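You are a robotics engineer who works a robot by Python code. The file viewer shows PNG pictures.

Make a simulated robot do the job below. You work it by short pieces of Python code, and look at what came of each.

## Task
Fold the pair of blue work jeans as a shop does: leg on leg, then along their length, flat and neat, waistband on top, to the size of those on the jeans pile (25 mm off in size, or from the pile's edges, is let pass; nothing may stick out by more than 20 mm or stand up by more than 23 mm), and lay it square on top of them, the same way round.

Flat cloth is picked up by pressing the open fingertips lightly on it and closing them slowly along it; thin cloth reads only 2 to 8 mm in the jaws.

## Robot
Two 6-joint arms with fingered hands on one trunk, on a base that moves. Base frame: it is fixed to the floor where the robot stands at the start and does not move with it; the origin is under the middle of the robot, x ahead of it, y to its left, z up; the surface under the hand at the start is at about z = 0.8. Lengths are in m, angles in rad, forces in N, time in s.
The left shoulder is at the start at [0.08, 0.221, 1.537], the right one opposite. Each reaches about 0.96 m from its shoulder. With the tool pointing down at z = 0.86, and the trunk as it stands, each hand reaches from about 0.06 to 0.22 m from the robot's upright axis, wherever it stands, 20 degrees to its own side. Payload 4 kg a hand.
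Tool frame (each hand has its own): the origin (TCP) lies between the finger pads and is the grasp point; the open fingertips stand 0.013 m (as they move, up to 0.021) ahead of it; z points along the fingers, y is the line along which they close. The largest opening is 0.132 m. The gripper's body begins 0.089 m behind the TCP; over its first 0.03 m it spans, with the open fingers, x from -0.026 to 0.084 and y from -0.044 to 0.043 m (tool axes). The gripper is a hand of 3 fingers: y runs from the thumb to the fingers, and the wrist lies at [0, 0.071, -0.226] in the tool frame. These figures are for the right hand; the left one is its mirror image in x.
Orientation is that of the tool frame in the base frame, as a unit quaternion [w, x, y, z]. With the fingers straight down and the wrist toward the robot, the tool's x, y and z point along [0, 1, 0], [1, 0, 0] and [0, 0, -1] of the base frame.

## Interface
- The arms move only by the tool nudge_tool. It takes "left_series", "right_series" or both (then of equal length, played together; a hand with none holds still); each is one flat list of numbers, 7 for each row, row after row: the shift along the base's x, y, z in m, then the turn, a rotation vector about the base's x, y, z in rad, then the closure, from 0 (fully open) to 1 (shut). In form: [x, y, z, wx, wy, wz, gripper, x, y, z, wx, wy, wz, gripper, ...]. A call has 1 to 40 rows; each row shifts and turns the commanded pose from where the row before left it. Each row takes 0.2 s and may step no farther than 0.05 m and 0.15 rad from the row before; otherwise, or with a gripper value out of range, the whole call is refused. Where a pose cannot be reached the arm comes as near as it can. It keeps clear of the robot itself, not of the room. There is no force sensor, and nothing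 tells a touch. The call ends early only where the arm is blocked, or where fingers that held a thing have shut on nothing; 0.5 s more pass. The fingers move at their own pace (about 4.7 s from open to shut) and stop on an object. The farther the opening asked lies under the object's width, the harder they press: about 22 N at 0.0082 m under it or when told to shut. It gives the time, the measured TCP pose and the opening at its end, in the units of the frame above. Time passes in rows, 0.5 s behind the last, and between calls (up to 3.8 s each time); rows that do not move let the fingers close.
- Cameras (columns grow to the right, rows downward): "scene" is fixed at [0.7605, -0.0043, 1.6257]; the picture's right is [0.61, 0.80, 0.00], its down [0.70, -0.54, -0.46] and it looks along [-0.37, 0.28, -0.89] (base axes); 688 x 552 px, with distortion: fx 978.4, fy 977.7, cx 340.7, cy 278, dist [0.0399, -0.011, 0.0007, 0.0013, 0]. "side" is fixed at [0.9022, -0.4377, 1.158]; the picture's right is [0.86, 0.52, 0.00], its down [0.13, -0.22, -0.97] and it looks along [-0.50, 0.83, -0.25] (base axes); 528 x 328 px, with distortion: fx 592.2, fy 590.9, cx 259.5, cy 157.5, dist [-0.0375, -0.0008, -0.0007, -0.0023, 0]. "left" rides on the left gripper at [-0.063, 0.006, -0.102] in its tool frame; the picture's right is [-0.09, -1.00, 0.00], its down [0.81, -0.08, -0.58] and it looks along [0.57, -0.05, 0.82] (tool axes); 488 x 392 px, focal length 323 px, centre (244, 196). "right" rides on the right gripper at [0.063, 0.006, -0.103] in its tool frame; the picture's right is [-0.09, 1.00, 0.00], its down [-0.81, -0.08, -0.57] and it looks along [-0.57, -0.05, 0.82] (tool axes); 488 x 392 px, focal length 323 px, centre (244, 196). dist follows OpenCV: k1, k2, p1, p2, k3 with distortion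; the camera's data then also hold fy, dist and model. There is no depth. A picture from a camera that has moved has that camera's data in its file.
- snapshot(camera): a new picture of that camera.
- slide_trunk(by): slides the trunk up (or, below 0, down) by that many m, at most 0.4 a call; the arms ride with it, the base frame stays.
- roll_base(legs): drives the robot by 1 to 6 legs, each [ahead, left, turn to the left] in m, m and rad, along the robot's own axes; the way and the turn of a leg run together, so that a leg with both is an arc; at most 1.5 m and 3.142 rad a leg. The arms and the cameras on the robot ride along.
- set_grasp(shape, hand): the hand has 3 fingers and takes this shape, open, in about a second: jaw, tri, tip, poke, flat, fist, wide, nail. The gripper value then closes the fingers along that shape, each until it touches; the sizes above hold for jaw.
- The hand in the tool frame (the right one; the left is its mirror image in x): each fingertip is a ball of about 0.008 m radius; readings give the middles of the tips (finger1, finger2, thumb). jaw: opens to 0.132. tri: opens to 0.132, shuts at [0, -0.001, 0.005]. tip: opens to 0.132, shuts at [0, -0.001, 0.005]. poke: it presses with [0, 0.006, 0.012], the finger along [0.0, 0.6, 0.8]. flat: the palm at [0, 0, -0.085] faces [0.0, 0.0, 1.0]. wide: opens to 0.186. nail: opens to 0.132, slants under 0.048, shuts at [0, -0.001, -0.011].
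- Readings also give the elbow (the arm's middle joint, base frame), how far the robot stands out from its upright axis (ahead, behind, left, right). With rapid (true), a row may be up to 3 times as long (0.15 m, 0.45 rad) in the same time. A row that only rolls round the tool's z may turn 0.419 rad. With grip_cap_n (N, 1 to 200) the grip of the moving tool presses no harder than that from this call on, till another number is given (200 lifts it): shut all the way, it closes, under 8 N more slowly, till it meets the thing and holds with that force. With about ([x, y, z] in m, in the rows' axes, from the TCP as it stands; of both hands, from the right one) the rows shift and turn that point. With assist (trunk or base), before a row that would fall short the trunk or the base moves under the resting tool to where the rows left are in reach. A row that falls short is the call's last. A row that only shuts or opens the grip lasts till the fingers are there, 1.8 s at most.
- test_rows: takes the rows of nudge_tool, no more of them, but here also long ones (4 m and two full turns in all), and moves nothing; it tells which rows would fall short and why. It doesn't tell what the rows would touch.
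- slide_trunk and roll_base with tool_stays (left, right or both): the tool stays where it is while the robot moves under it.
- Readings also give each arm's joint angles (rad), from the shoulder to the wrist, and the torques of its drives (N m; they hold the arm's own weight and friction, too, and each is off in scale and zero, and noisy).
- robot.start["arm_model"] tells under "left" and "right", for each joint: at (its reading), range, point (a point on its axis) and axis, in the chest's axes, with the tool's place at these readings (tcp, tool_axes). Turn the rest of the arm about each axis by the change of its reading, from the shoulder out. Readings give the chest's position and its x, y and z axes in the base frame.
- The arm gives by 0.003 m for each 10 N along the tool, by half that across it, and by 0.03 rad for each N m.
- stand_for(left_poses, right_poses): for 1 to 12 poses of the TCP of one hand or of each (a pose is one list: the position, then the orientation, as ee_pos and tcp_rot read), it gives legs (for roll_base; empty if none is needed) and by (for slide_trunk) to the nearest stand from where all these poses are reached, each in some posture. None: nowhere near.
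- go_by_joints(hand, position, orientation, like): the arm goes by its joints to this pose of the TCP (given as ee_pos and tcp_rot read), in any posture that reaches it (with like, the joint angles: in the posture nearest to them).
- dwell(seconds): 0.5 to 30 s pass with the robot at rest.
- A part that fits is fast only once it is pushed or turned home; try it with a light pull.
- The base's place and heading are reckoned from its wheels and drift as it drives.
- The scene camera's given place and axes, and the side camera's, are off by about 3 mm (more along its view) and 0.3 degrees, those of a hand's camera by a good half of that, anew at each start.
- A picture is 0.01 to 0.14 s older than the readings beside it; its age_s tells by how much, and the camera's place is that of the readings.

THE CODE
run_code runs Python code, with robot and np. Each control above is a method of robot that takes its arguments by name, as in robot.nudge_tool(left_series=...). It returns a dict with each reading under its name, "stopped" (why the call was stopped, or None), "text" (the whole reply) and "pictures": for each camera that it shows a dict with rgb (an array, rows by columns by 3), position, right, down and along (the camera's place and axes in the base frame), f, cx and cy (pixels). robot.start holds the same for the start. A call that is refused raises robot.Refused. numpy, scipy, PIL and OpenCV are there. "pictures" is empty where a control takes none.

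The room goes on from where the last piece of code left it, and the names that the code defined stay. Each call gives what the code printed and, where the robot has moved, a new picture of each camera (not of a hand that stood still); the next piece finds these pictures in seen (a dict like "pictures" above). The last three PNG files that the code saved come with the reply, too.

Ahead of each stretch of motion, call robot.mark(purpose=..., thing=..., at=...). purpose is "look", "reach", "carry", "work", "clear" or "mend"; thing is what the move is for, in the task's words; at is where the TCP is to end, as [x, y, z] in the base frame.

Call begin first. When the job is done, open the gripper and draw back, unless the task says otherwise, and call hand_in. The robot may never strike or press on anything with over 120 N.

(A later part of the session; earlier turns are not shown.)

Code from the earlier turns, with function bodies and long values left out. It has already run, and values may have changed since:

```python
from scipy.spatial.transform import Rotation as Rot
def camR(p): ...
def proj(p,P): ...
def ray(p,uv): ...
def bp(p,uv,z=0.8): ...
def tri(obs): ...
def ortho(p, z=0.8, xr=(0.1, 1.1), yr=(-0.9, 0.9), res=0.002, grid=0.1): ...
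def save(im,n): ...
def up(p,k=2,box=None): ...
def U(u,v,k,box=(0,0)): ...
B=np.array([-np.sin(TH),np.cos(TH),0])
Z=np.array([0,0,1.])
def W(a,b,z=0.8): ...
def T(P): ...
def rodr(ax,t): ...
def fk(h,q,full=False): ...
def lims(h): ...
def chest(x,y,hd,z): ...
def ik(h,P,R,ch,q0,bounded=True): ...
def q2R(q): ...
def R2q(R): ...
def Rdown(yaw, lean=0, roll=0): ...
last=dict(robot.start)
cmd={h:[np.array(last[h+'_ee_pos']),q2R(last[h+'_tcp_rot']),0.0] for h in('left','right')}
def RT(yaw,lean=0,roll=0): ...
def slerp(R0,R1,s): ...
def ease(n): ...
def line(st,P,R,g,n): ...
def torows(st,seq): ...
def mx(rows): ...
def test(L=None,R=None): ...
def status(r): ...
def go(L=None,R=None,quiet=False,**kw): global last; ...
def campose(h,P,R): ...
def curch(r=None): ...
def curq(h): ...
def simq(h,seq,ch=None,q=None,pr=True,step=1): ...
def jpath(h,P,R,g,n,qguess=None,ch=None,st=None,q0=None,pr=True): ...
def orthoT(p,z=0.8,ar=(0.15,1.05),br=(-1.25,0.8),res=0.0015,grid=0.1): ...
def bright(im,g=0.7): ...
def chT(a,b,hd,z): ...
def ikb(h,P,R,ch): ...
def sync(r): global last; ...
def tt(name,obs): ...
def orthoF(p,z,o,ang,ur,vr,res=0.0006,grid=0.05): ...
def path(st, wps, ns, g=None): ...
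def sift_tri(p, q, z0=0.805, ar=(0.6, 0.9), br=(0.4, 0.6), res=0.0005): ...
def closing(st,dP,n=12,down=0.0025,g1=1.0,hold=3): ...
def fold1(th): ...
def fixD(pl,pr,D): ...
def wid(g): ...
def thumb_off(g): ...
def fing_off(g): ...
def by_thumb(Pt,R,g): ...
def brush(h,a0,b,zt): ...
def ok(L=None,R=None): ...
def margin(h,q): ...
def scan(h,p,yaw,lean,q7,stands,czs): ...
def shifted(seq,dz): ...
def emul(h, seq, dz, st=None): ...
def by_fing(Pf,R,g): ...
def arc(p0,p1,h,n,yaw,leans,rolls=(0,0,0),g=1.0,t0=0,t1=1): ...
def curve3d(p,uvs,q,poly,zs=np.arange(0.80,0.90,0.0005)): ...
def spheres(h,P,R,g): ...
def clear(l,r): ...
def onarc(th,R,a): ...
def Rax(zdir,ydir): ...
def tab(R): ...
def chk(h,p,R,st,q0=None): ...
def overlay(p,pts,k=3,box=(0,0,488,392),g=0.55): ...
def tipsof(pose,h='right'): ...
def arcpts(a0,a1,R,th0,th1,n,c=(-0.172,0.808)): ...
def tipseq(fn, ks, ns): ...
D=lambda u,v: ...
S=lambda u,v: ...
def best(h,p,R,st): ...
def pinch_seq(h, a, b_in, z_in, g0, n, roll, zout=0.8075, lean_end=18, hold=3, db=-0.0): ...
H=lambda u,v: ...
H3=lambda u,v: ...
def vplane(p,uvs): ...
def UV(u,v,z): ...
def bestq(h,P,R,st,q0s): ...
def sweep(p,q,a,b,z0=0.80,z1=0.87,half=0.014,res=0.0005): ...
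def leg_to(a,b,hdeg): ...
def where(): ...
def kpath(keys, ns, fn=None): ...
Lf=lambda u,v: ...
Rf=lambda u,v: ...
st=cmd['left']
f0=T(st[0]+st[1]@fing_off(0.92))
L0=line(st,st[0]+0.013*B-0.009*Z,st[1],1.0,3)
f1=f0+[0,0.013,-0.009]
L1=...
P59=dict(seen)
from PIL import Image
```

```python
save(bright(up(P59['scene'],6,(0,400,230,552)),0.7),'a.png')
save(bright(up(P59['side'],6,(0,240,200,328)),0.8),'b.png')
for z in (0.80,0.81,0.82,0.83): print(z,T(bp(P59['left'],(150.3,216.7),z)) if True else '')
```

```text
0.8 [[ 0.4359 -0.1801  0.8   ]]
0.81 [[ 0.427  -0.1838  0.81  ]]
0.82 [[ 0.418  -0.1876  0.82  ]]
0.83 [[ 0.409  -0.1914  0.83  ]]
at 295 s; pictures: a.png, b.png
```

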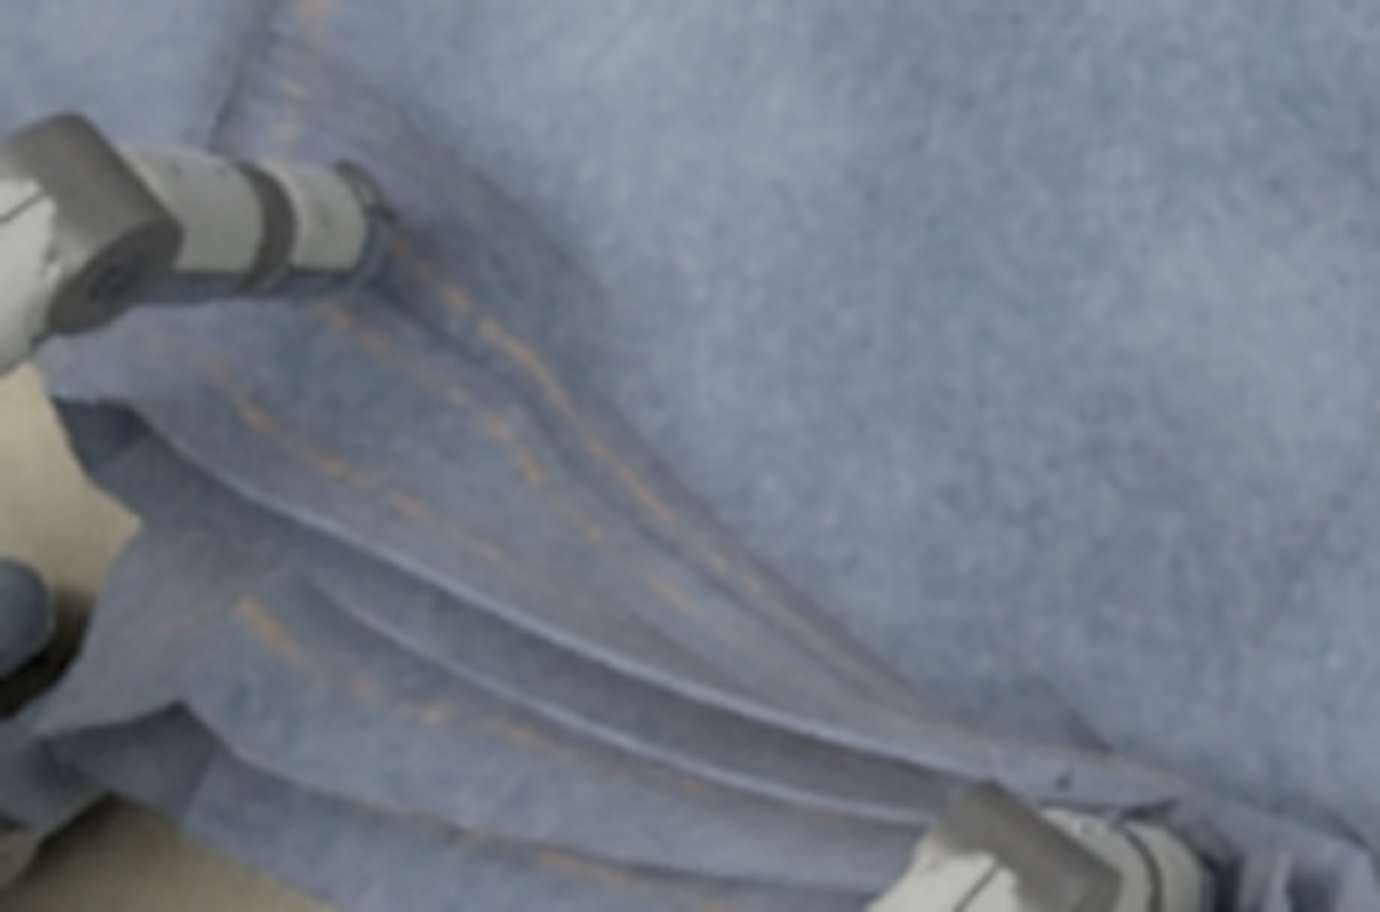

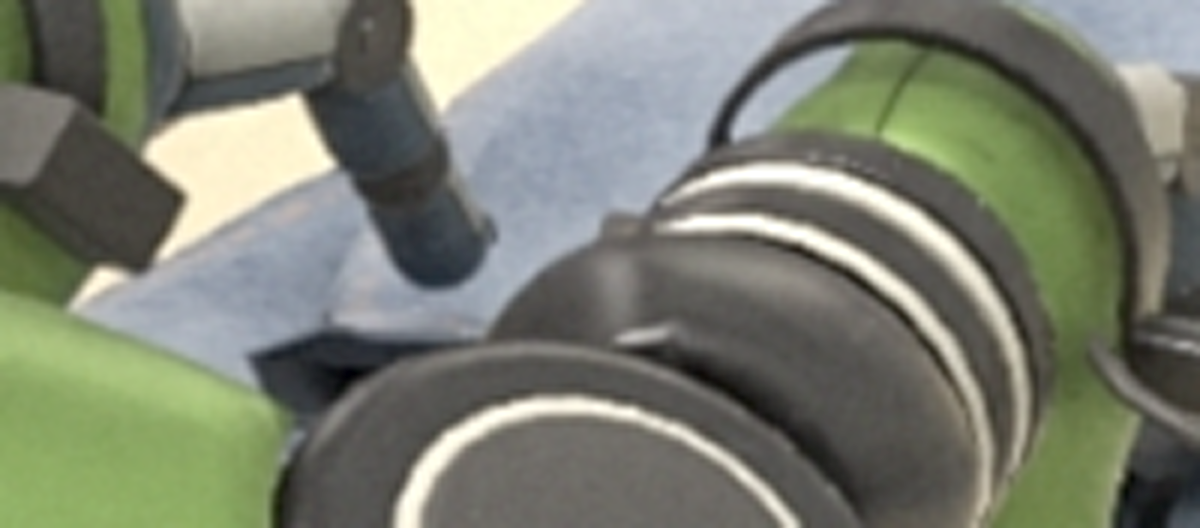

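```python
s=P59['scene']; l=P59['left']
def S(x,y): return ((x+.5)/6-.5,400+(y+.5)/6-.5)
def Lf(x,y): return ((x+.5)/3-.5,(y+.5)/3-.5)
tt('inner corner',[(s,S(28,738)),(l,Lf(451,651))])
tt('2nd sheet notch',[(s,S(180,703)),(l,Lf(620,778))])
tt('inner sheet kink',[(s,S(178,835)),(l,Lf(550,823))])
tt('top leg corner',[(s,S(52,400)),(l,Lf(745,570))])
tt('top sheet kink',[(s,S(130,405)),(l,Lf(838,528))])
tt('notch',[(s,S(140,523)),(l,Lf(783,705))])
for z in (0.80,0.806,0.812): print(T(bp(l,Lf(586,400),z)),T(bp(l,Lf(598,20),z)))
```

```text
inner corner [ 0.409  -0.1931  0.8303] [[1.0, -1.8], [-3.9, 2.4]]
2nd sheet notch [ 0.4273 -0.1782  0.8446] [[0.0, 0.1], [0.1, -0.1]]
inner sheet kink [ 0.4371 -0.1878  0.8383] [[1.5, -2.6], [-4.9, 3.4]]
top leg corner [ 0.3904 -0.1653  0.8561] [[-1.1, 4.9], [9.9, -7.3]]
top sheet kink [ 0.3944 -0.1548  0.8539] [[0.2, -1.7], [-3.4, 2.6]]
notch [ 0.4109 -0.1654  0.8593] [[0.1, -0.3], [-0.7, 0.5]]
[[ 0.4    -0.1526  0.8   ]] [[ 0.3502 -0.1477  0.8   ]]
[[ 0.3965 -0.1563  0.806 ]] [[ 0.3493 -0.1517  0.806 ]]
[[ 0.393 -0.16   0.812]] [[ 0.3483 -0.1556  0.812 ]]
at 295 s; pictures: none, as the robot has not moved
```

```python
for a,b in [(0.40,-0.10),(0.40,-0.08),(0.40,-0.06),(0.38,-0.09),(0.42,-0.09),(0.33,-0.12)]:
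    print(a,b,sweep(P59['scene'],P59['left'],a,b,half=0.012))
print(last['text'])
```

```text
0.4 -0.1 (np.float64(0.84), 0.18)
0.4 -0.08 (np.float64(0.831), 0.34)
0.4 -0.06 (np.float64(0.833), 0.4)
0.38 -0.09 (np.float64(0.829), 0.36)
0.42 -0.09 (np.float64(0.814), 0.54)
0.33 -0.12 (np.float64(0.864), 0.12)
t: 295.3
left_ee_pos: [0.4251, -0.069, 0.8405]
left_tcp_rot: [-0.341, 0.937, 0.067, -0.025]
left_grip_width: 0.067
left_shape: jaw
left_fingertips: [[-0.0122, 0.0407, 0.0054], [0.0122, 0.0418, 0.0056], [0.0, -0.0424, 0.0041]]
left_joint angles: [-0.744, 0.19, 0.0, 1.168, -1.384, -1.613, -1.347]
left_joint torques: [-0.35, 10.54, 0.18, 6.26, -0.99, -0.29, -0.21]
left_elbow: [0.126, -0.288, 1.078]
right_ee_pos: [0.5592, 0.0021, 0.8514]
right_tcp_rot: [-0.446, 0.879, 0.149, -0.074]
right_grip_width: 0.0112
right_shape: jaw
right_fingertips: [[0.0125, 0.0097, 0.0033], [-0.0121, 0.012, 0.0037], [-0.0007, -0.0081, 0.0005]]
right_joint angles: [-0.12, 0.466, 0.0, 0.623, 1.936, -1.089, 0.974]
right_joint torques: [0.24, 23.68, -0.6, 6.93, 0.43, -0.49, -0.1]
right_elbow: [0.458, -0.439, 1.1211]
left joints allow a turn about the tool's z of: [1.396, -0.873]
trunk travel left (down, up): [-0.692, 0.148]
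robot x, y, heading: [0.1266, -0.5076, 0.806]
stands out: [0.7, 0.29, 0.32, 0.3]
chest position: [0.1254, -0.5035, 1.4394]
chest axes: [[0.6921, 0.7218, -0.0028], [-0.7218, 0.6921, 0.0007], [0.0024, 0.0015, 1.0]]
at 295 s; pictures: none, as the robot has not moved
```

```python
def kf(fb,fz,tb,tz,a=0.399,yaw=-94):
    db,dz=tb-fb,tz-fz; d=np.hypot(db,dz); lean=-np.degrees(np.arctan2(dz,db))
    return (a,fb,fz,yaw,lean,0,1-(d-0.017)/0.1318)
k0=(0.398,-0.186,0.8095,-94,-40,0,0.48)
k1=kf(-0.172,0.8082,-0.101,0.858); k2=kf(-0.166,0.8080,-0.098,0.844); k3=kf(-0.150,0.8082,-0.098,0.843)
print(np.round([k1,k2,k3],3))
L=kpath([k0,k1,k2,k3],[3,3,4],by_fing)
print(T(by_fing(W(*k0[:3]),RT(*k0[3:6]),k0[6])[0]-cmd['left'][0]))
print(min(clear(l,cmd['right']) for l in L))
if ok(L):
    robot.mark(purpose='reach',thing='folded jeans, hem fold and waistband',at=[float(x) for x in L[-1][0]])
    go(L,grip_cap_n=14)
    p=robot.snapshot(camera='left')['pictures']['left']; save(overlay(p,tipsof(cmd['left']),3),'a.png')
```

```text
[[  0.399  -0.172   0.808 -94.    -35.046   0.      0.471]
 [  0.399  -0.166   0.808 -94.    -27.897   0.      0.545]
 [  0.399  -0.15    0.808 -94.    -33.792   0.      0.654]]
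[0. 0. 0.]
0.02481403545521874
L 10 (np.float64(0.0069), np.float64(0.053))
every row is in reach
t 298.6 stopped None base [0.1266, -0.5076, 0.806] chest [0.1249, -0.5037, 1.4394]
left abz [ 0.4007 -0.1278  0.8298] err [ 0.0001 -0.0005  0.0003] rot [-0.004 -0.    -0.   ] w 0.032 q [-0.637, 0.171, 0.0, 1.227, -1.293, -1.497, -1.408] 
   tq [-0.3, 9.82, -0.15, 5.48, -1.14, -0.4, -0.1] tips [[-0.0111, 0.023, 0.005], [0.0118, 0.0233, 0.0048], [-0.0002, -0.0233, 0.0027]]
right abz [ 0.5465 -0.1171  0.8516] err [ 0.001  -0.0008 -0.0001] rot [-0.003 -0.003 -0.004] w 0.0112 q [-0.119, 0.466, 0.0, 0.623, 1.936, -1.089, 0.974] 
   tq [0.62, 23.89, -0.17, 6.9, 0.42, -0.57, -0.14] tips [[0.0125, 0.0097, 0.0033], [-0.0121, 0.012, 0.0037], [-0.0007, -0.0081, 0.0005]]
at 299 s; pictures: scene, left, side, a.png
```

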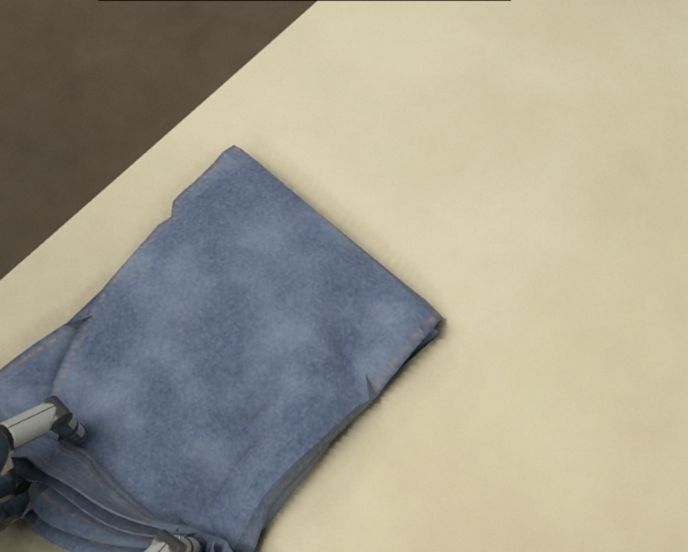

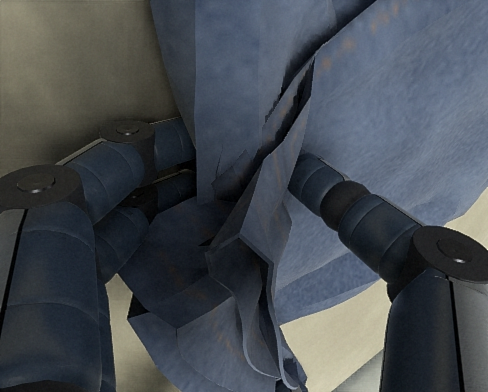

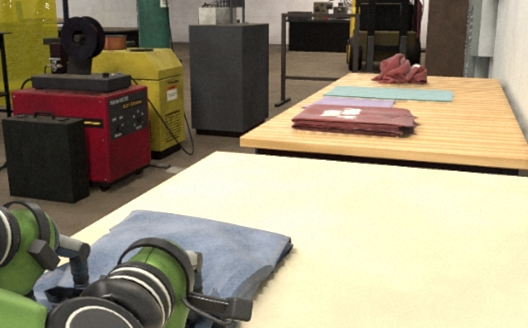

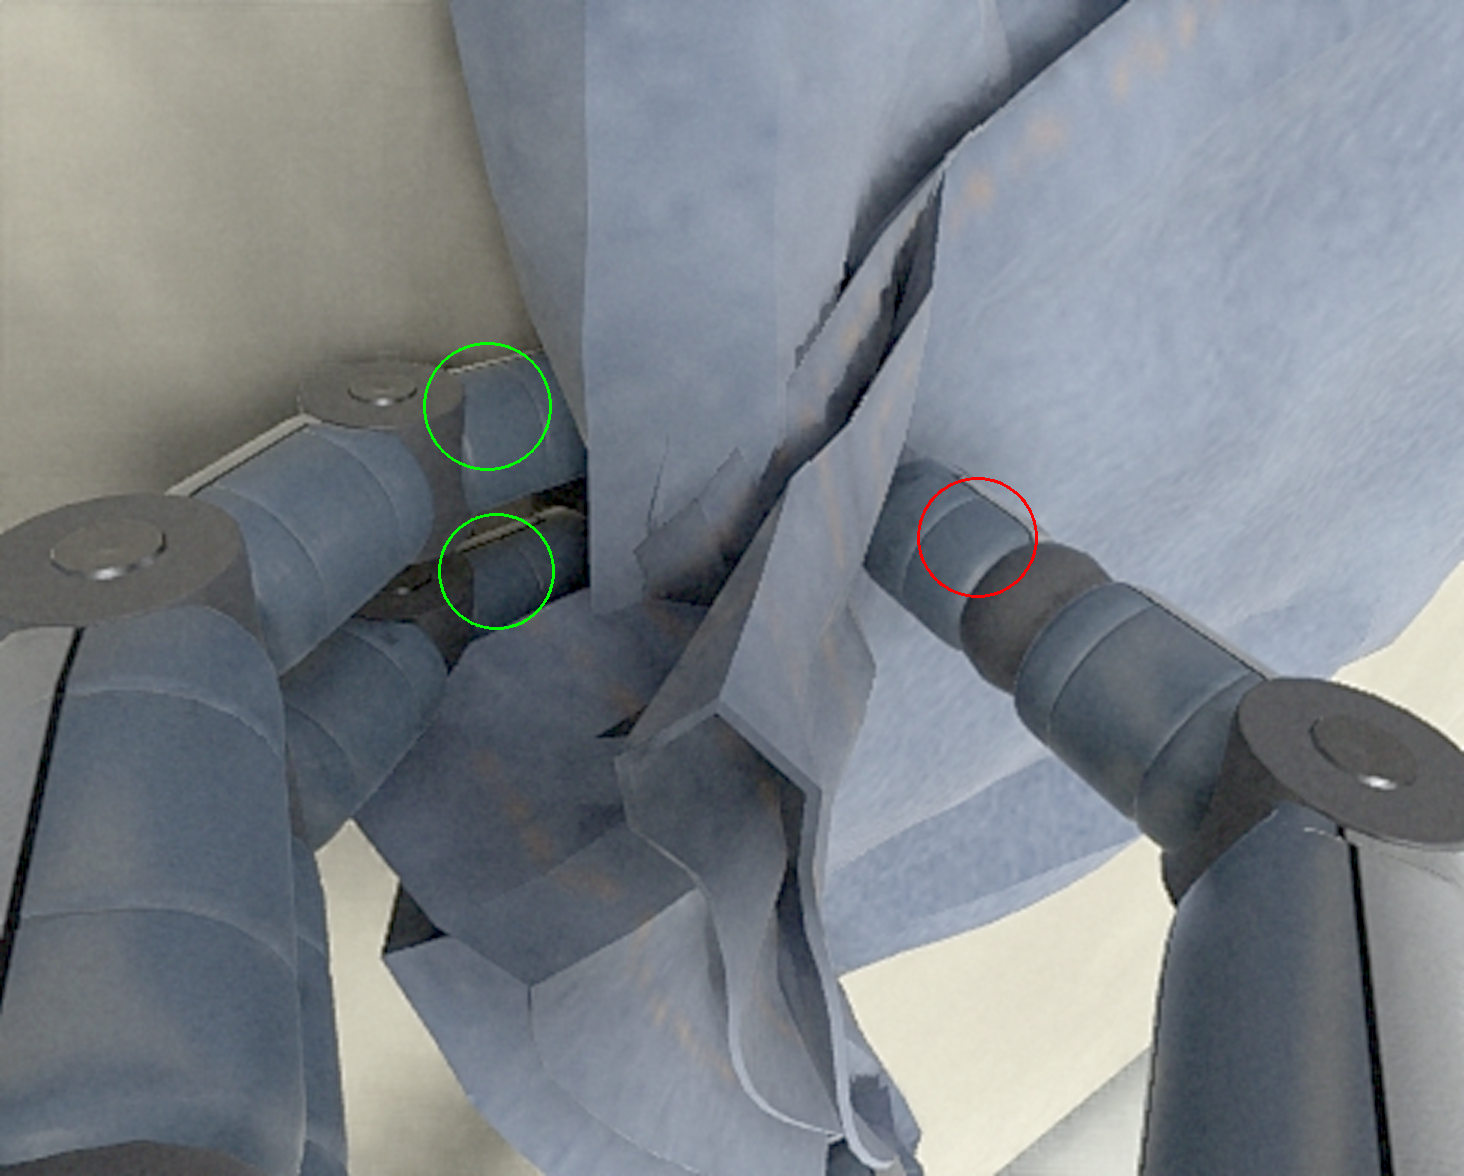

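```python
P60=dict(seen)
def toolpt(p,uv,x,P,R):
    o=R.T@(np.array(p['position'])-P); d=R.T@np.ravel(ray(p,uv)[1] if isinstance(ray(p,uv),tuple) else ray(p,uv)); t=(x-o[0])/d[0]; return o+t*d
Pm=np.array(last['left_ee_pos']); Rm=q2R(last['left_tcp_rot'])
for n,uv,x in [('dist joint',Lf(382,390),-0.022),('mid joint',Lf(108,550),-0.023),('thumb joint',Lf(1362,752),-0.012)]:
    print(n,toolpt(P60['left'],uv,x,Pm,Rm).round(4))
P_=W(0.4006,-0.158,0.8405); R_=RT(-94,-40,0)
for n,uv,x in [('dist joint',Lf(226,392),-0.022),('mid joint',Lf(-15,558),-0.023)]:
    print(n,toolpt(P59['left'],uv,x,P_,R_).round(4))
tips=[(Pm+Rm@np.array(t),c) for t,c in zip(last['left_fingertips'],[(0,255,0),(0,255,0),(255,0,0)])]
print([T(t[0]) for t in tips])
save(overlay(P60['left'],tips,5,(100,60,360,260)),'a.png')
save(bright(up(P60['scene'],6,(0,380,230,552)),0.6),'b.png')
print(last['text'][:600])
```

```text
dist joint [-0.022   0.0362 -0.0135]
mid joint [-0.023   0.0457 -0.0453]
thumb joint [-0.012 -0.051 -0.045]
dist joint [-0.022   0.0497 -0.0166]
mid joint [-0.023   0.0527 -0.0472]
[array([ 0.3884, -0.1434,  0.8129]), array([ 0.4113, -0.1453,  0.8129]), array([ 0.4019, -0.1069,  0.8404])]
t: 298.6
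left_ee_pos: [0.4187, -0.0395, 0.8298]
left_tcp_rot: [-0.288, 0.955, 0.069, -0.021]
left_grip_width: 0.032
left_shape: jaw
left_fingertips: [[-0.0111, 0.023, 0.005], [0.0118, 0.0233, 0.0048], [-0.0002, -0.0233, 0.0027]]
left_joint angles: [-0.637, 0.171, 0.0, 1.227, -1.293, -1.497, -1.408]
left_joint torques: [-0.3, 9.82, -0.15, 5.48, -1.14, -0.4, -0.1]
left_elbow: [0.118, -0.278, 1.076]
right_ee_pos: [0.5589, 0.002, 0.8516]
right_tcp_rot: [-0.446, 0.879, 0.148, -0.074]
right_grip_width: 0.0112
right_shape: jaw
right_fingertips: [[0.0125, 0.0097, 0.0033], [-0.0121, 0.012, 0.0037], [-0
at 299 s; pictures: a.png, b.png
```

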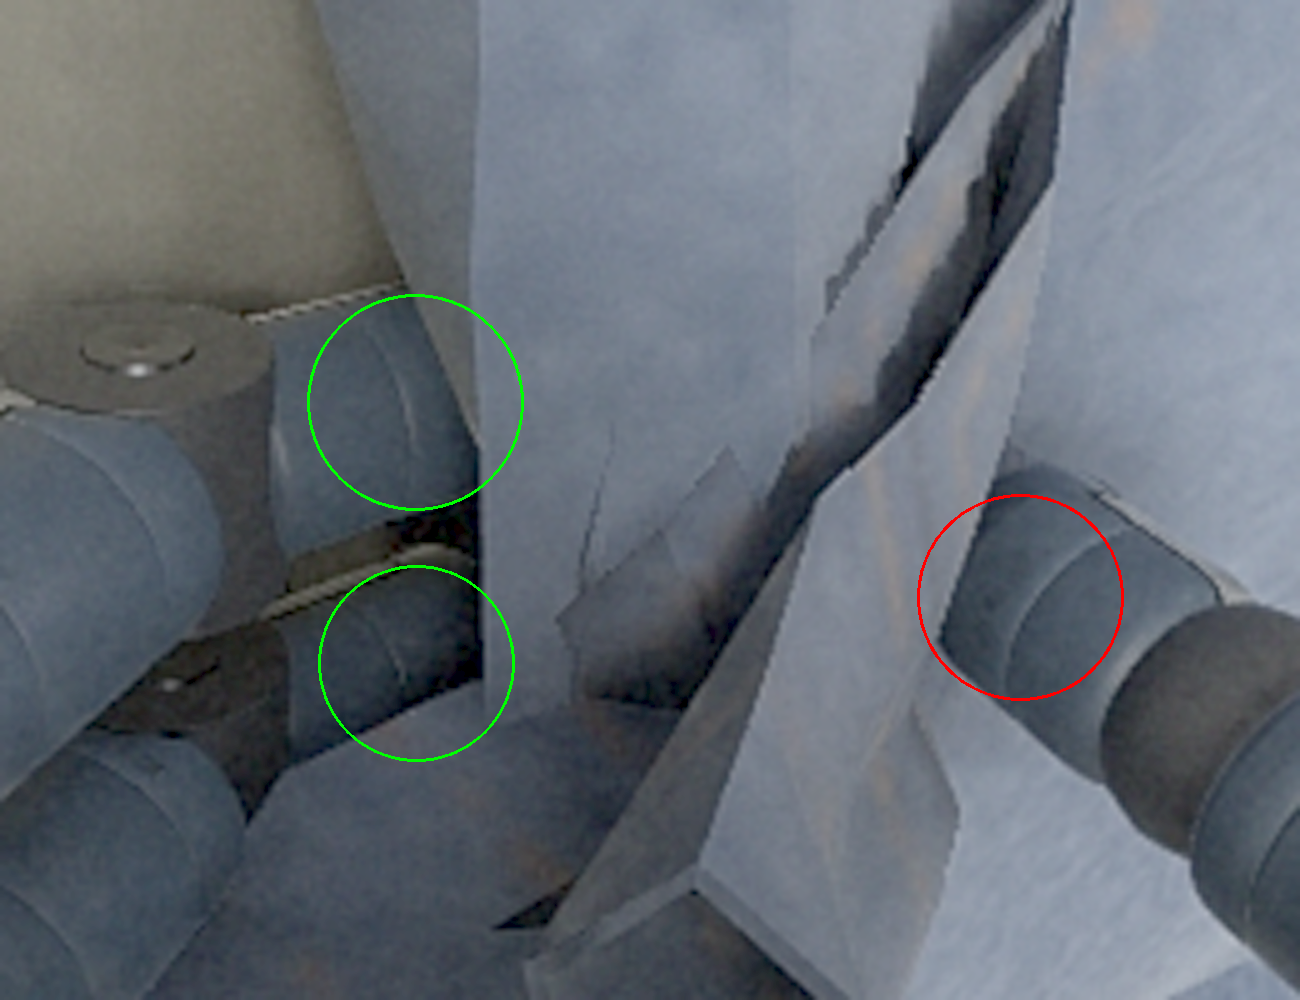

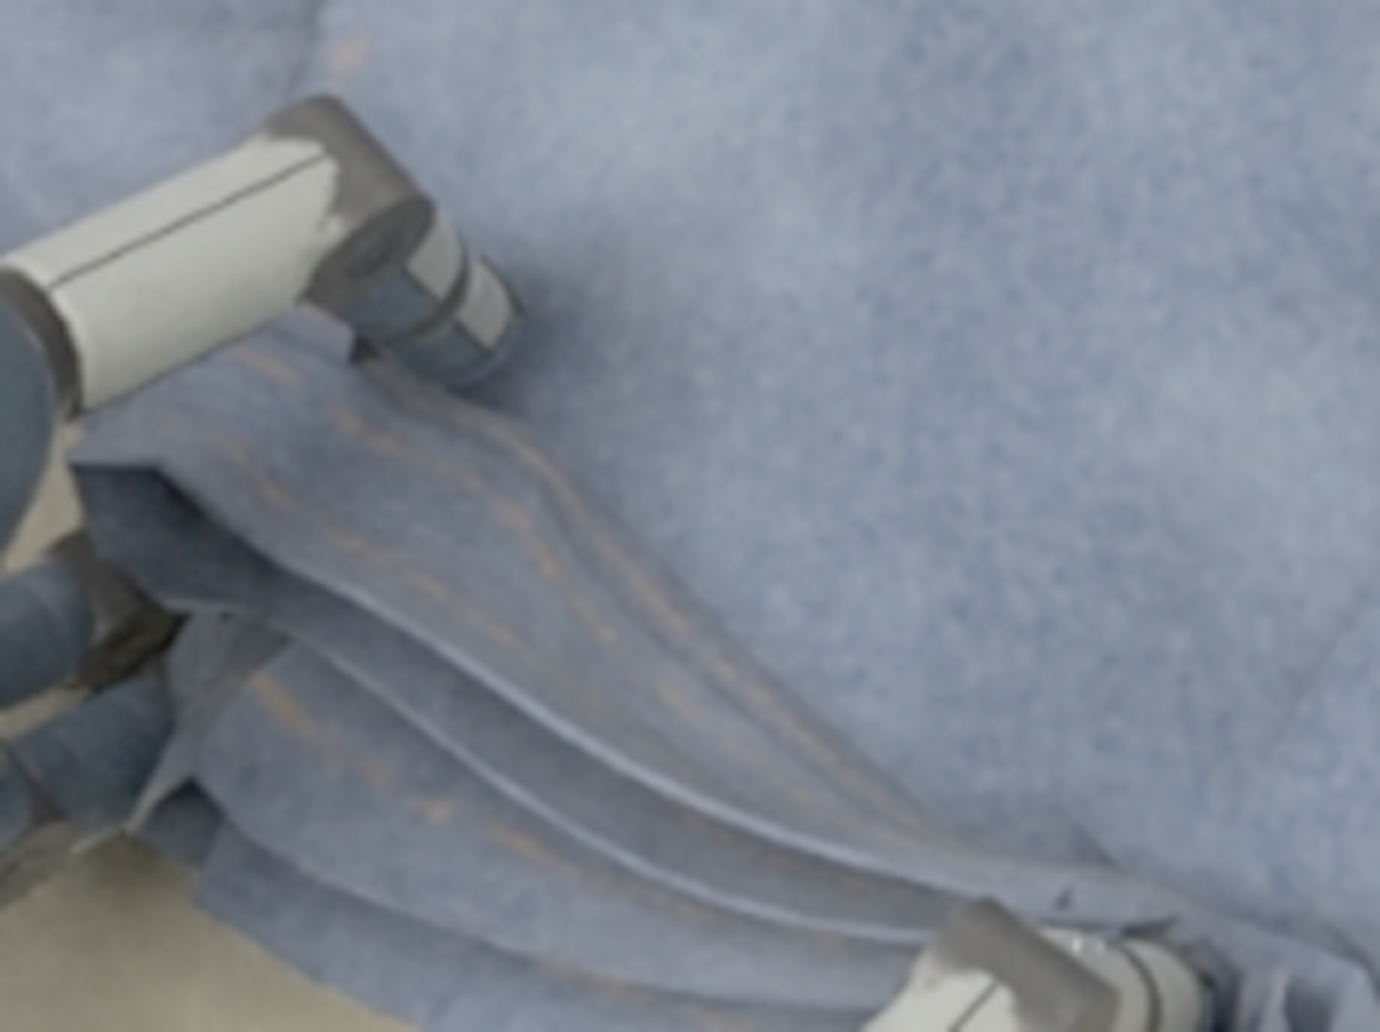

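```python
def Ry(d): return Rot.from_rotvec([0,np.radians(d),0]).as_matrix()
Lp=(W(0.40,-0.128,0.88),RT(-94,-42,0),1.0)
for sp in (-25,-15,0,15,25):
    R_=RT(270,-45,0)@Ry(sp); print(sp,'z axis',T(R_[:,2]).round(2),'clear',round(clear(Lp,(W(0.497,-0.12,0.88),R_,0.7)),3))
```

```text
-25 z axis [-0.42  0.64 -0.64] clear 0.023
-15 z axis [-0.26  0.68 -0.68] clear -0.001
0 z axis [ 0.    0.71 -0.71] clear -0.031
15 z axis [ 0.26  0.68 -0.68] clear -0.074
25 z axis [ 0.42  0.64 -0.64] clear -0.096
at 299 s; pictures: none, as the robot has not moved
```

```python
print(lims('left'),lims('right'))
def bar(P,yaw,lean,d=0.105,sL=5,sR=22):
    R=RT(yaw,lean,0); x=R[:,0]
    return (P-x*d/2,R@Ry(sL),1.0),(P+x*d/2,R@Ry(-sR),1.0)
def chk(name,P,yaw,lean,st,qs,**kw):
    l,r=bar(P,yaw,lean,**kw); out=[]
    for h,x,q in (('left',l,qs[0]),('right',r,qs[1])):
        q2,e=ik(h,x[0],x[1],chT(*st),np.array(q,float)); out.append(q2); print(name,h,q2.round(2),'%.4f'%e)
    return out
st0=(0.016,-0.523,33.9,1.439); st1=(0.05,-0.70,0,1.44)
qs=[curq('left'),curq('right')]
qs=chk('grip',W(0.445,-0.12,0.88),270,-45,st0,qs)
qs=chk('lift',W(0.445,-0.02,1.05),270,-30,st0,qs)
qs=chk('hang',W(0.445,0.02,1.23),270,-20,st0,qs)
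qs=chk('turn',W(0.60,-0.4,1.23),229,-15,(0.03,-0.61,17,1.44),qs)
qs=chk('touch',UV(0.345,0.135,1.19),188,-15,st1,qs)
qs=chk('mid',UV(0.2,0.135,1.08),188,-25,st1,qs)
qs=chk('down',UV(0.06,0.135,0.88),188,-45,st1,qs)
```

```text
(array([-1.8675, -1.1519,  0.0349, -2.8623, -2.0071, -3.002 ]), array([1.8675, 2.1642, 2.5656, 2.8623, 2.0071, 3.002 ])) (array([-1.8675, -1.1519,  0.0349, -2.8623, -2.0071, -3.002 ]), array([1.8675, 2.1642, 2.5656, 2.8623, 2.0071, 3.002 ]))
grip left [-0.68  0.11  1.33 -1.48 -1.58 -1.38] 0.0000
grip right [-0.15  0.43  0.84  1.66 -1.13  1.53] 0.0000
lift left [-0.35  0.18  1.89 -1.12 -1.48 -2.07] 0.0000
lift right [-0.31  0.67  1.09  1.11 -1.08  2.32] 0.0000
hang left [-0.2   0.57  2.02 -0.91 -1.79 -2.55] 0.0000
hang right [-0.38  1.02  1.03  0.84 -1.3   2.72] 0.0000
turn left [-0.47  0.56  2.1  -0.76 -1.86 -2.63] 0.0000
turn right [-0.14  0.65  1.79  0.69 -1.58  3.  ] 0.0290
touch left [-0.37  1.01  1.02 -0.38 -1.14 -2.62] 0.0000
touch right [ 0.02  0.97  1.03  0.53 -1.1   3.  ] 0.0137
mid left [-0.54  0.45  1.63 -0.61 -1.11 -2.47] 0.0000
mid right [ 0.06  0.34  1.75  0.56 -1.03  3.  ] 0.0000
down left [-0.85  0.03  1.42 -1.55 -0.92 -1.43] 0.0000
down right [ 0.18 -0.2   1.62  1.69 -0.61  1.65] 0.0000
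at 299 s; pictures: none, as the robot has not moved
```

```python
def chk2(P,yaw,lean,st,qs,**kw):
    l,r=bar(P,yaw,lean,**kw); out=[];es=[]
    for h,x,q in (('left',l,qs[0]),('right',r,qs[1])):
        q2,e=ik(h,x[0],x[1],chT(*st),np.array(q,float)); out.append(q2); es.append(e)
    return out,es
for sL,sR in [(5,22),(14,14),(22,5)]:
  for ln in (-18,-28):
    qs=[curq('left'),curq('right')]; print('splay',sL,sR,'lean',ln)
    for nm,P,yaw,lean,st in [('grip',W(0.445,-0.12,0.88),270,-45,st0),('lift',W(0.445,-0.02,1.05),270,-33,st0),('hang',W(0.445,0.02,1.23),270,ln,st0),('turn',W(0.66,-0.33,1.23),229,ln,(0.03,-0.61,17,1.44)),('touch',UV(0.345,0.135,1.19),188,ln,st1),('mid',UV(0.2,0.135,1.08),188,-30,st1),('down',UV(0.06,0.135,0.88),188,-45,st1)]:
        qs,es=chk2(P,yaw,lean,st,qs,sL=sL,sR=sR); print('  ',nm,qs[0].round(2),qs[1].round(2),np.round(es,3))
```

```text
splay 5 22 lean -18
   grip [-0.68  0.11  1.33 -1.48 -1.58 -1.38] [-0.15  0.43  0.84  1.66 -1.13  1.53] [0. 0.]
   lift [-0.37  0.17  1.88 -1.17 -1.46 -2.04] [-0.31  0.64  1.1   1.17 -1.06  2.26] [0. 0.]
   hang [-0.18  0.58  2.01 -0.89 -1.82 -2.55] [-0.38  1.04  1.    0.82 -1.32  2.73] [0. 0.]
   turn [-0.32  0.62  1.93 -0.66 -1.68 -2.63] [-0.2   0.8   1.48  0.64 -1.38  3.  ] [0.    0.011]
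   touch [-0.37  0.97  1.07 -0.41 -1.11 -2.61] [ 0.02  0.93  1.1   0.54 -1.07  3.  ] [0.    0.011]
   mid [-0.55  0.4   1.66 -0.69 -1.03 -2.42] [ 0.06  0.3   1.78  0.61 -0.94  2.93] [0. 0.]
   down [-0.85  0.03  1.42 -1.55 -0.92 -1.43] [ 0.18 -0.2   1.62  1.69 -0.61  1.65] [0. 0.]
splay 5 22 lean -28
   grip [-0.68  0.11  1.33 -1.48 -1.58 -1.38] [-0.15  0.43  0.84  1.66 -1.13  1.53] [0. 0.]
   lift [-0.37  0.17  1.88 -1.17 -1.46 -2.04] [-0.31  0.64  1.1   1.17 -1.06  2.26] [0. 0.]
   hang [-0.25  0.51  2.05 -1.02 -1.68 -2.52] [-0.36  0.93  1.14  0.94 -1.23  2.66] [0. 0.]
   turn [-0.37  0.53  1.99 -0.78 -1.53 -2.61] [-0.19  0.7   1.61  0.68 -1.24  2.99] [0. 0.]
   touch [-0.4   0.85  1.22 -0.52 -0.99 -2.57] [ 0.01  0.8   1.28  0.54 -0.95  3.  ] [0. 0.]
   mid [-0.55  0.4   1.66 -0.69 -1.03 -2.42] [ 0.06  0.3   1.78  0.61 -0.94  2.93] [0. 0.]
   down [-0.85  0.03  1.42 -1.55 -0.92 -1.43] [ 0.18 -0.2   1.62  1.69 -0.61  1.65] [0. 0.]
splay 14 14 lean -18
   grip [-0.67  0.01  1.43 -1.51 -1.46 -1.28] [-0.18  0.32  1.03  1.63 -0.98  1.53] [0. 0.]
   lift [-0.34  0.08  1.97 -1.11 -1.33 -1.96] [-0.34  0.57  1.25  1.03 -0.98  2.31] [0. 0.]
   hang [-0.15  0.52  2.12 -0.76 -1.77 -2.48] [-0.42  0.99  1.13  0.68 -1.32  2.75] [0. 0.]
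   turn [-0.26  0.57  2.02 -0.51 -1.63 -2.56] [-0.25  0.79  1.55  0.47 -1.39  3.  ] [0.    0.008]
   touch [-0.33  0.91  1.16 -0.24 -1.07 -2.62] [-0.02  0.92  1.15  0.39 -1.09  3.  ] [0.    0.016]
   mid [-0.49  0.35  1.72 -0.52 -0.93 -2.44] [-0.    0.28  1.82  0.4  -0.93  3.  ] [0. 0.]
   down [-0.79 -0.04  1.49 -1.6  -0.74 -1.29] [ 0.08 -0.24  1.68  1.69 -0.41  1.58] [0. 0.]
splay 14 14 lean -28
   grip [-0.67  0.01  1.43 -1.51 -1.46 -1.28] [-0.18  0.32  1.03  1.63 -0.98  1.53] [0. 0.]
   lift [-0.34  0.08  1.97 -1.11 -1.33 -1.96] [-0.34  0.57  1.25  1.03 -0.98  2.31] [0. 0.]
   hang [-0.21  0.44  2.15 -0.9  -1.61 -2.46] [-0.39  0.88  1.27  0.79 -1.21  2.69] [0. 0.]
   turn [-0.32  0.48  2.08 -0.63 -1.47 -2.56] [-0.24  0.68  1.68  0.51 -1.24  3.  ] [0. 0.]
   touch [-0.35  0.8   1.3  -0.33 -0.94 -2.6 ] [-0.03  0.79  1.32  0.4  -0.95  3.  ] [0.    0.007]
   mid [-0.49  0.35  1.72 -0.52 -0.93 -2.44] [-0.    0.28  1.82  0.4  -0.93  3.  ] [0. 0.]
   down [-0.79 -0.04  1.49 -1.6  -0.74 -1.29] [ 0.08 -0.24  1.68  1.69 -0.41  1.58] [0. 0.]
splay 22 5 lean -18
   grip [-0.66 -0.07  1.5  -1.55 -1.34 -1.17] [-0.23  0.23  1.17  1.61 -0.81  1.48] [0. 0.]
   lift [-0.31  0.    2.04 -1.05 -1.2  -1.89] [-0.39  0.51  1.37  0.86 -0.89  2.37] [0. 0.]
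   hang [-0.11  0.46  2.2  -0.65 -1.7  -2.4 ] [-0.46  0.95  1.25  0.52 -1.31  2.75] [0. 0.]
   turn [-0.21  0.51  2.08 -0.38 -1.57 -2.5 ] [-0.31  0.77  1.61  0.28 -1.4   3.  ] [0.    0.003]
   touch [-0.28  0.87  1.22 -0.09 -1.02 -2.63] [-0.08  0.9   1.19  0.21 -1.1   3.  ] [0.    0.019]
   mid [-0.44  0.31  1.76 -0.35 -0.84 -2.47] [-0.06  0.27  1.85  0.23 -0.91  3.  ] [0.   0.01]
   down [-0.72 -0.09  1.51 -1.7  -0.57 -1.11] [-0.04 -0.27  1.71  1.78 -0.17  1.41] [0. 0.]
splay 22 5 lean -28
   grip [-0.66 -0.07  1.5  -1.55 -1.34 -1.17] [-0.23  0.23  1.17  1.61 -0.81  1.48] [0. 0.]
   lift [-0.31  0.    2.04 -1.05 -1.2  -1.89] [-0.39  0.51  1.37  0.86 -0.89  2.37] [0. 0.]
   hang [-0.17  0.38  2.23 -0.78 -1.54 -2.4 ] [-0.44  0.84  1.38  0.62 -1.18  2.71] [0. 0.]
   turn [-0.26  0.42  2.14 -0.49 -1.4  -2.51] [-0.3   0.66  1.73  0.32 -1.24  2.99] [0. 0.]
   touch [-0.3   0.77  1.34 -0.16 -0.88 -2.64] [-0.07  0.78  1.35  0.22 -0.96  3.  ] [0.    0.014]
   mid [-0.44  0.31  1.76 -0.35 -0.84 -2.47] [-0.06  0.27  1.85  0.23 -0.91  3.  ] [0.   0.01]
   down [-0.72 -0.09  1.51 -1.7  -0.57 -1.11] [-0.04 -0.27  1.71  1.78 -0.17  1.41] [0. 0.]
at 299 s; pictures: none, as the robot has not moved
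```

```python
for st in [(0.05,-0.62,0,1.44),(0.05,-0.56,0,1.44),(0.05,-0.56,-15,1.44),(0.05,-0.62,-15,1.44),(0.05,-0.52,-15,1.44)]:
    qs=[np.array([-0.37,0.9,1.1,-0.4,-1.1,-2.6]),np.array([0,0.9,1.1,0.5,-1.1,2.9])]; print(st)
    for nm,P,yaw,lean in [('touch',UV(0.35,0.135,1.19),188,-20),('mid',UV(0.2,0.135,1.08),188,-28),('low',UV(0.1,0.135,0.95),188,-35),('down',UV(0.06,0.135,0.88),188,-45)]:
        qs,es=chk2(P,yaw,lean,st,qs); print('  ',nm,qs[0].round(2),qs[1].round(2),np.round(es,3))
```

```text
(0.05, -0.62, 0, 1.44)
   touch [-0.48  1.08  0.82 -0.56 -1.01 -2.43] [ 0.13  0.92  1.1   0.6  -1.09  2.94] [0. 0.]
   mid [-0.67  0.54  1.46 -0.79 -1.08 -2.29] [ 0.23  0.34  1.72  0.74 -1.06  2.82] [0. 0.]
   low [-0.85  0.26  1.43 -1.17 -0.99 -1.83] [ 0.34 -0.02  1.75  1.13 -0.86  2.3 ] [0. 0.]
   down [-0.97  0.21  1.2  -1.56 -1.04 -1.37] [ 0.43 -0.13  1.56  1.63 -0.86  1.69] [0. 0.]
(0.05, -0.56, 0, 1.44)
   touch [-0.56  1.28  0.42 -0.71 -0.88 -2.2 ] [ 0.22  0.96  1.04  0.69 -1.11  2.84] [0. 0.]
   mid [-0.75  0.65  1.27 -0.87 -1.08 -2.17] [ 0.34  0.39  1.66  0.85 -1.12  2.72] [0. 0.]
   low [-0.93  0.4   1.23 -1.23 -1.04 -1.73] [ 0.48  0.04  1.68  1.2  -0.98  2.22] [0. 0.]
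   down [-1.04  0.38  0.95 -1.59 -1.1  -1.29] [ 0.58 -0.06  1.48  1.6  -1.01  1.7 ] [0. 0.]
(0.05, -0.56, -15, 1.44)
   touch [-0.3   0.96  1.06 -0.59 -1.15 -2.43] [-0.08  1.25  0.43  0.8  -0.86  2.62] [0. 0.]
   mid [-0.52  0.49  1.54 -0.85 -1.18 -2.24] [ 0.02  0.52  1.44  0.83 -1.02  2.69] [0. 0.]
   low [-0.72  0.24  1.46 -1.21 -1.12 -1.78] [ 0.13  0.17  1.51  1.19 -0.89  2.23] [0. 0.]
   down [-0.85  0.21  1.2  -1.54 -1.17 -1.37] [ 0.21  0.07  1.34  1.63 -0.9   1.68] [0. 0.]
(0.05, -0.62, -15, 1.44)
   touch [-0.22  0.87  1.25 -0.51 -1.19 -2.55] [-0.16  1.18  0.59  0.69 -0.86  2.78] [0. 0.]
   mid [-0.43  0.38  1.7  -0.77 -1.16 -2.35] [-0.09  0.49  1.5   0.74 -0.97  2.79] [0. 0.]
   low [-0.64  0.11  1.64 -1.16 -1.06 -1.86] [-0.    0.12  1.58  1.11 -0.78  2.32] [0. 0.]
   down [-0.78  0.05  1.39 -1.53 -1.11 -1.41] [ 0.06  0.    1.42  1.66 -0.76  1.68] [0. 0.]
(0.05, -0.52, -15, 1.44)
   touch [-0.35  1.04  0.9  -0.65 -1.11 -2.34] [-0.02  1.36  0.21  0.91 -0.81  2.46] [0.    0.003]
   mid [-0.57  0.56  1.42 -0.9  -1.18 -2.17] [ 0.14  1.23  0.03  1.31 -1.08  1.97] [0.    0.081]
   low [-0.77  0.33  1.33 -1.24 -1.14 -1.73] [ 0.29  0.91  0.03  1.68 -1.29  1.44] [0.    0.092]
   down [-0.89  0.32  1.03 -1.56 -1.21 -1.32] [ 0.36  0.71  0.03  1.92 -1.42  1.05] [0.    0.067]
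at 299 s; pictures: none, as the robot has not moved
```

```python
P0_,R0_,_=cmd['left']
L=[(P0_,R0_,1.0)]*2+line((P0_,R0_,1.0),W(0.4005,-0.123,0.882),RT(-94,-42,0),1.0,8)
Rr=[tuple(cmd['right'])]*2+line(cmd['right'],W(0.5455,-0.113,0.895),cmd['right'][1],1.0,8)
print(min(clear(l,r) for l,r in zip(L,Rr)))
if ok(L,Rr):
    robot.mark(purpose='carry',thing='folded jeans, raise the waistband end',at=[float(x) for x in L[-1][0]])
    go(L,Rr,grip_cap_n=14)
    for h,n in (('left','a.png'),('right','b.png')):
        p=robot.snapshot(camera=h)['pictures'][h]; save(bright(up(p,3),0.55),n)
```

```text
0.025581694523661564
L 10 (np.float64(0.0083), np.float64(0.023))
R 10 (np.float64(0.0069), np.float64(0.0))
every row is in reach
t 302.1 stopped None base [0.1266, -0.5076, 0.806] chest [0.125, -0.503, 1.4393]
left abz [ 0.4007 -0.1227  0.8807] err [ 0.0002  0.0003 -0.0013] rot [-0.003  0.002  0.006] w 0.018 q [-0.672, 0.155, 0.0, 1.314, -1.429, -1.573, -1.47] 
   tq [-1.07, 11.39, 0.05, 7.22, -1.43, -0.37, -0.16] tips [[-0.0121, 0.0143, 0.0048], [0.0121, 0.0142, 0.0039], [0.0002, -0.0145, 0.003]]
right abz [ 0.5463 -0.1135  0.8952] err [ 0.0008 -0.0005  0.0002] rot [-0.004 -0.004 -0.003] w 0.0101 q [-0.126, 0.37, 0.0, 0.923, 1.829, -1.021, 1.196] 
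   tq [0.46, 22.18, -0.03, 7.51, 0.65, -0.3, -0.01] tips [[0.0125, 0.0097, 0.0033], [-0.0124, 0.0112, 0.0041], [0.0003, -0.0075, 0.0013]]
at 302 s; pictures: scene, right, left, side, a.png, b.png
```

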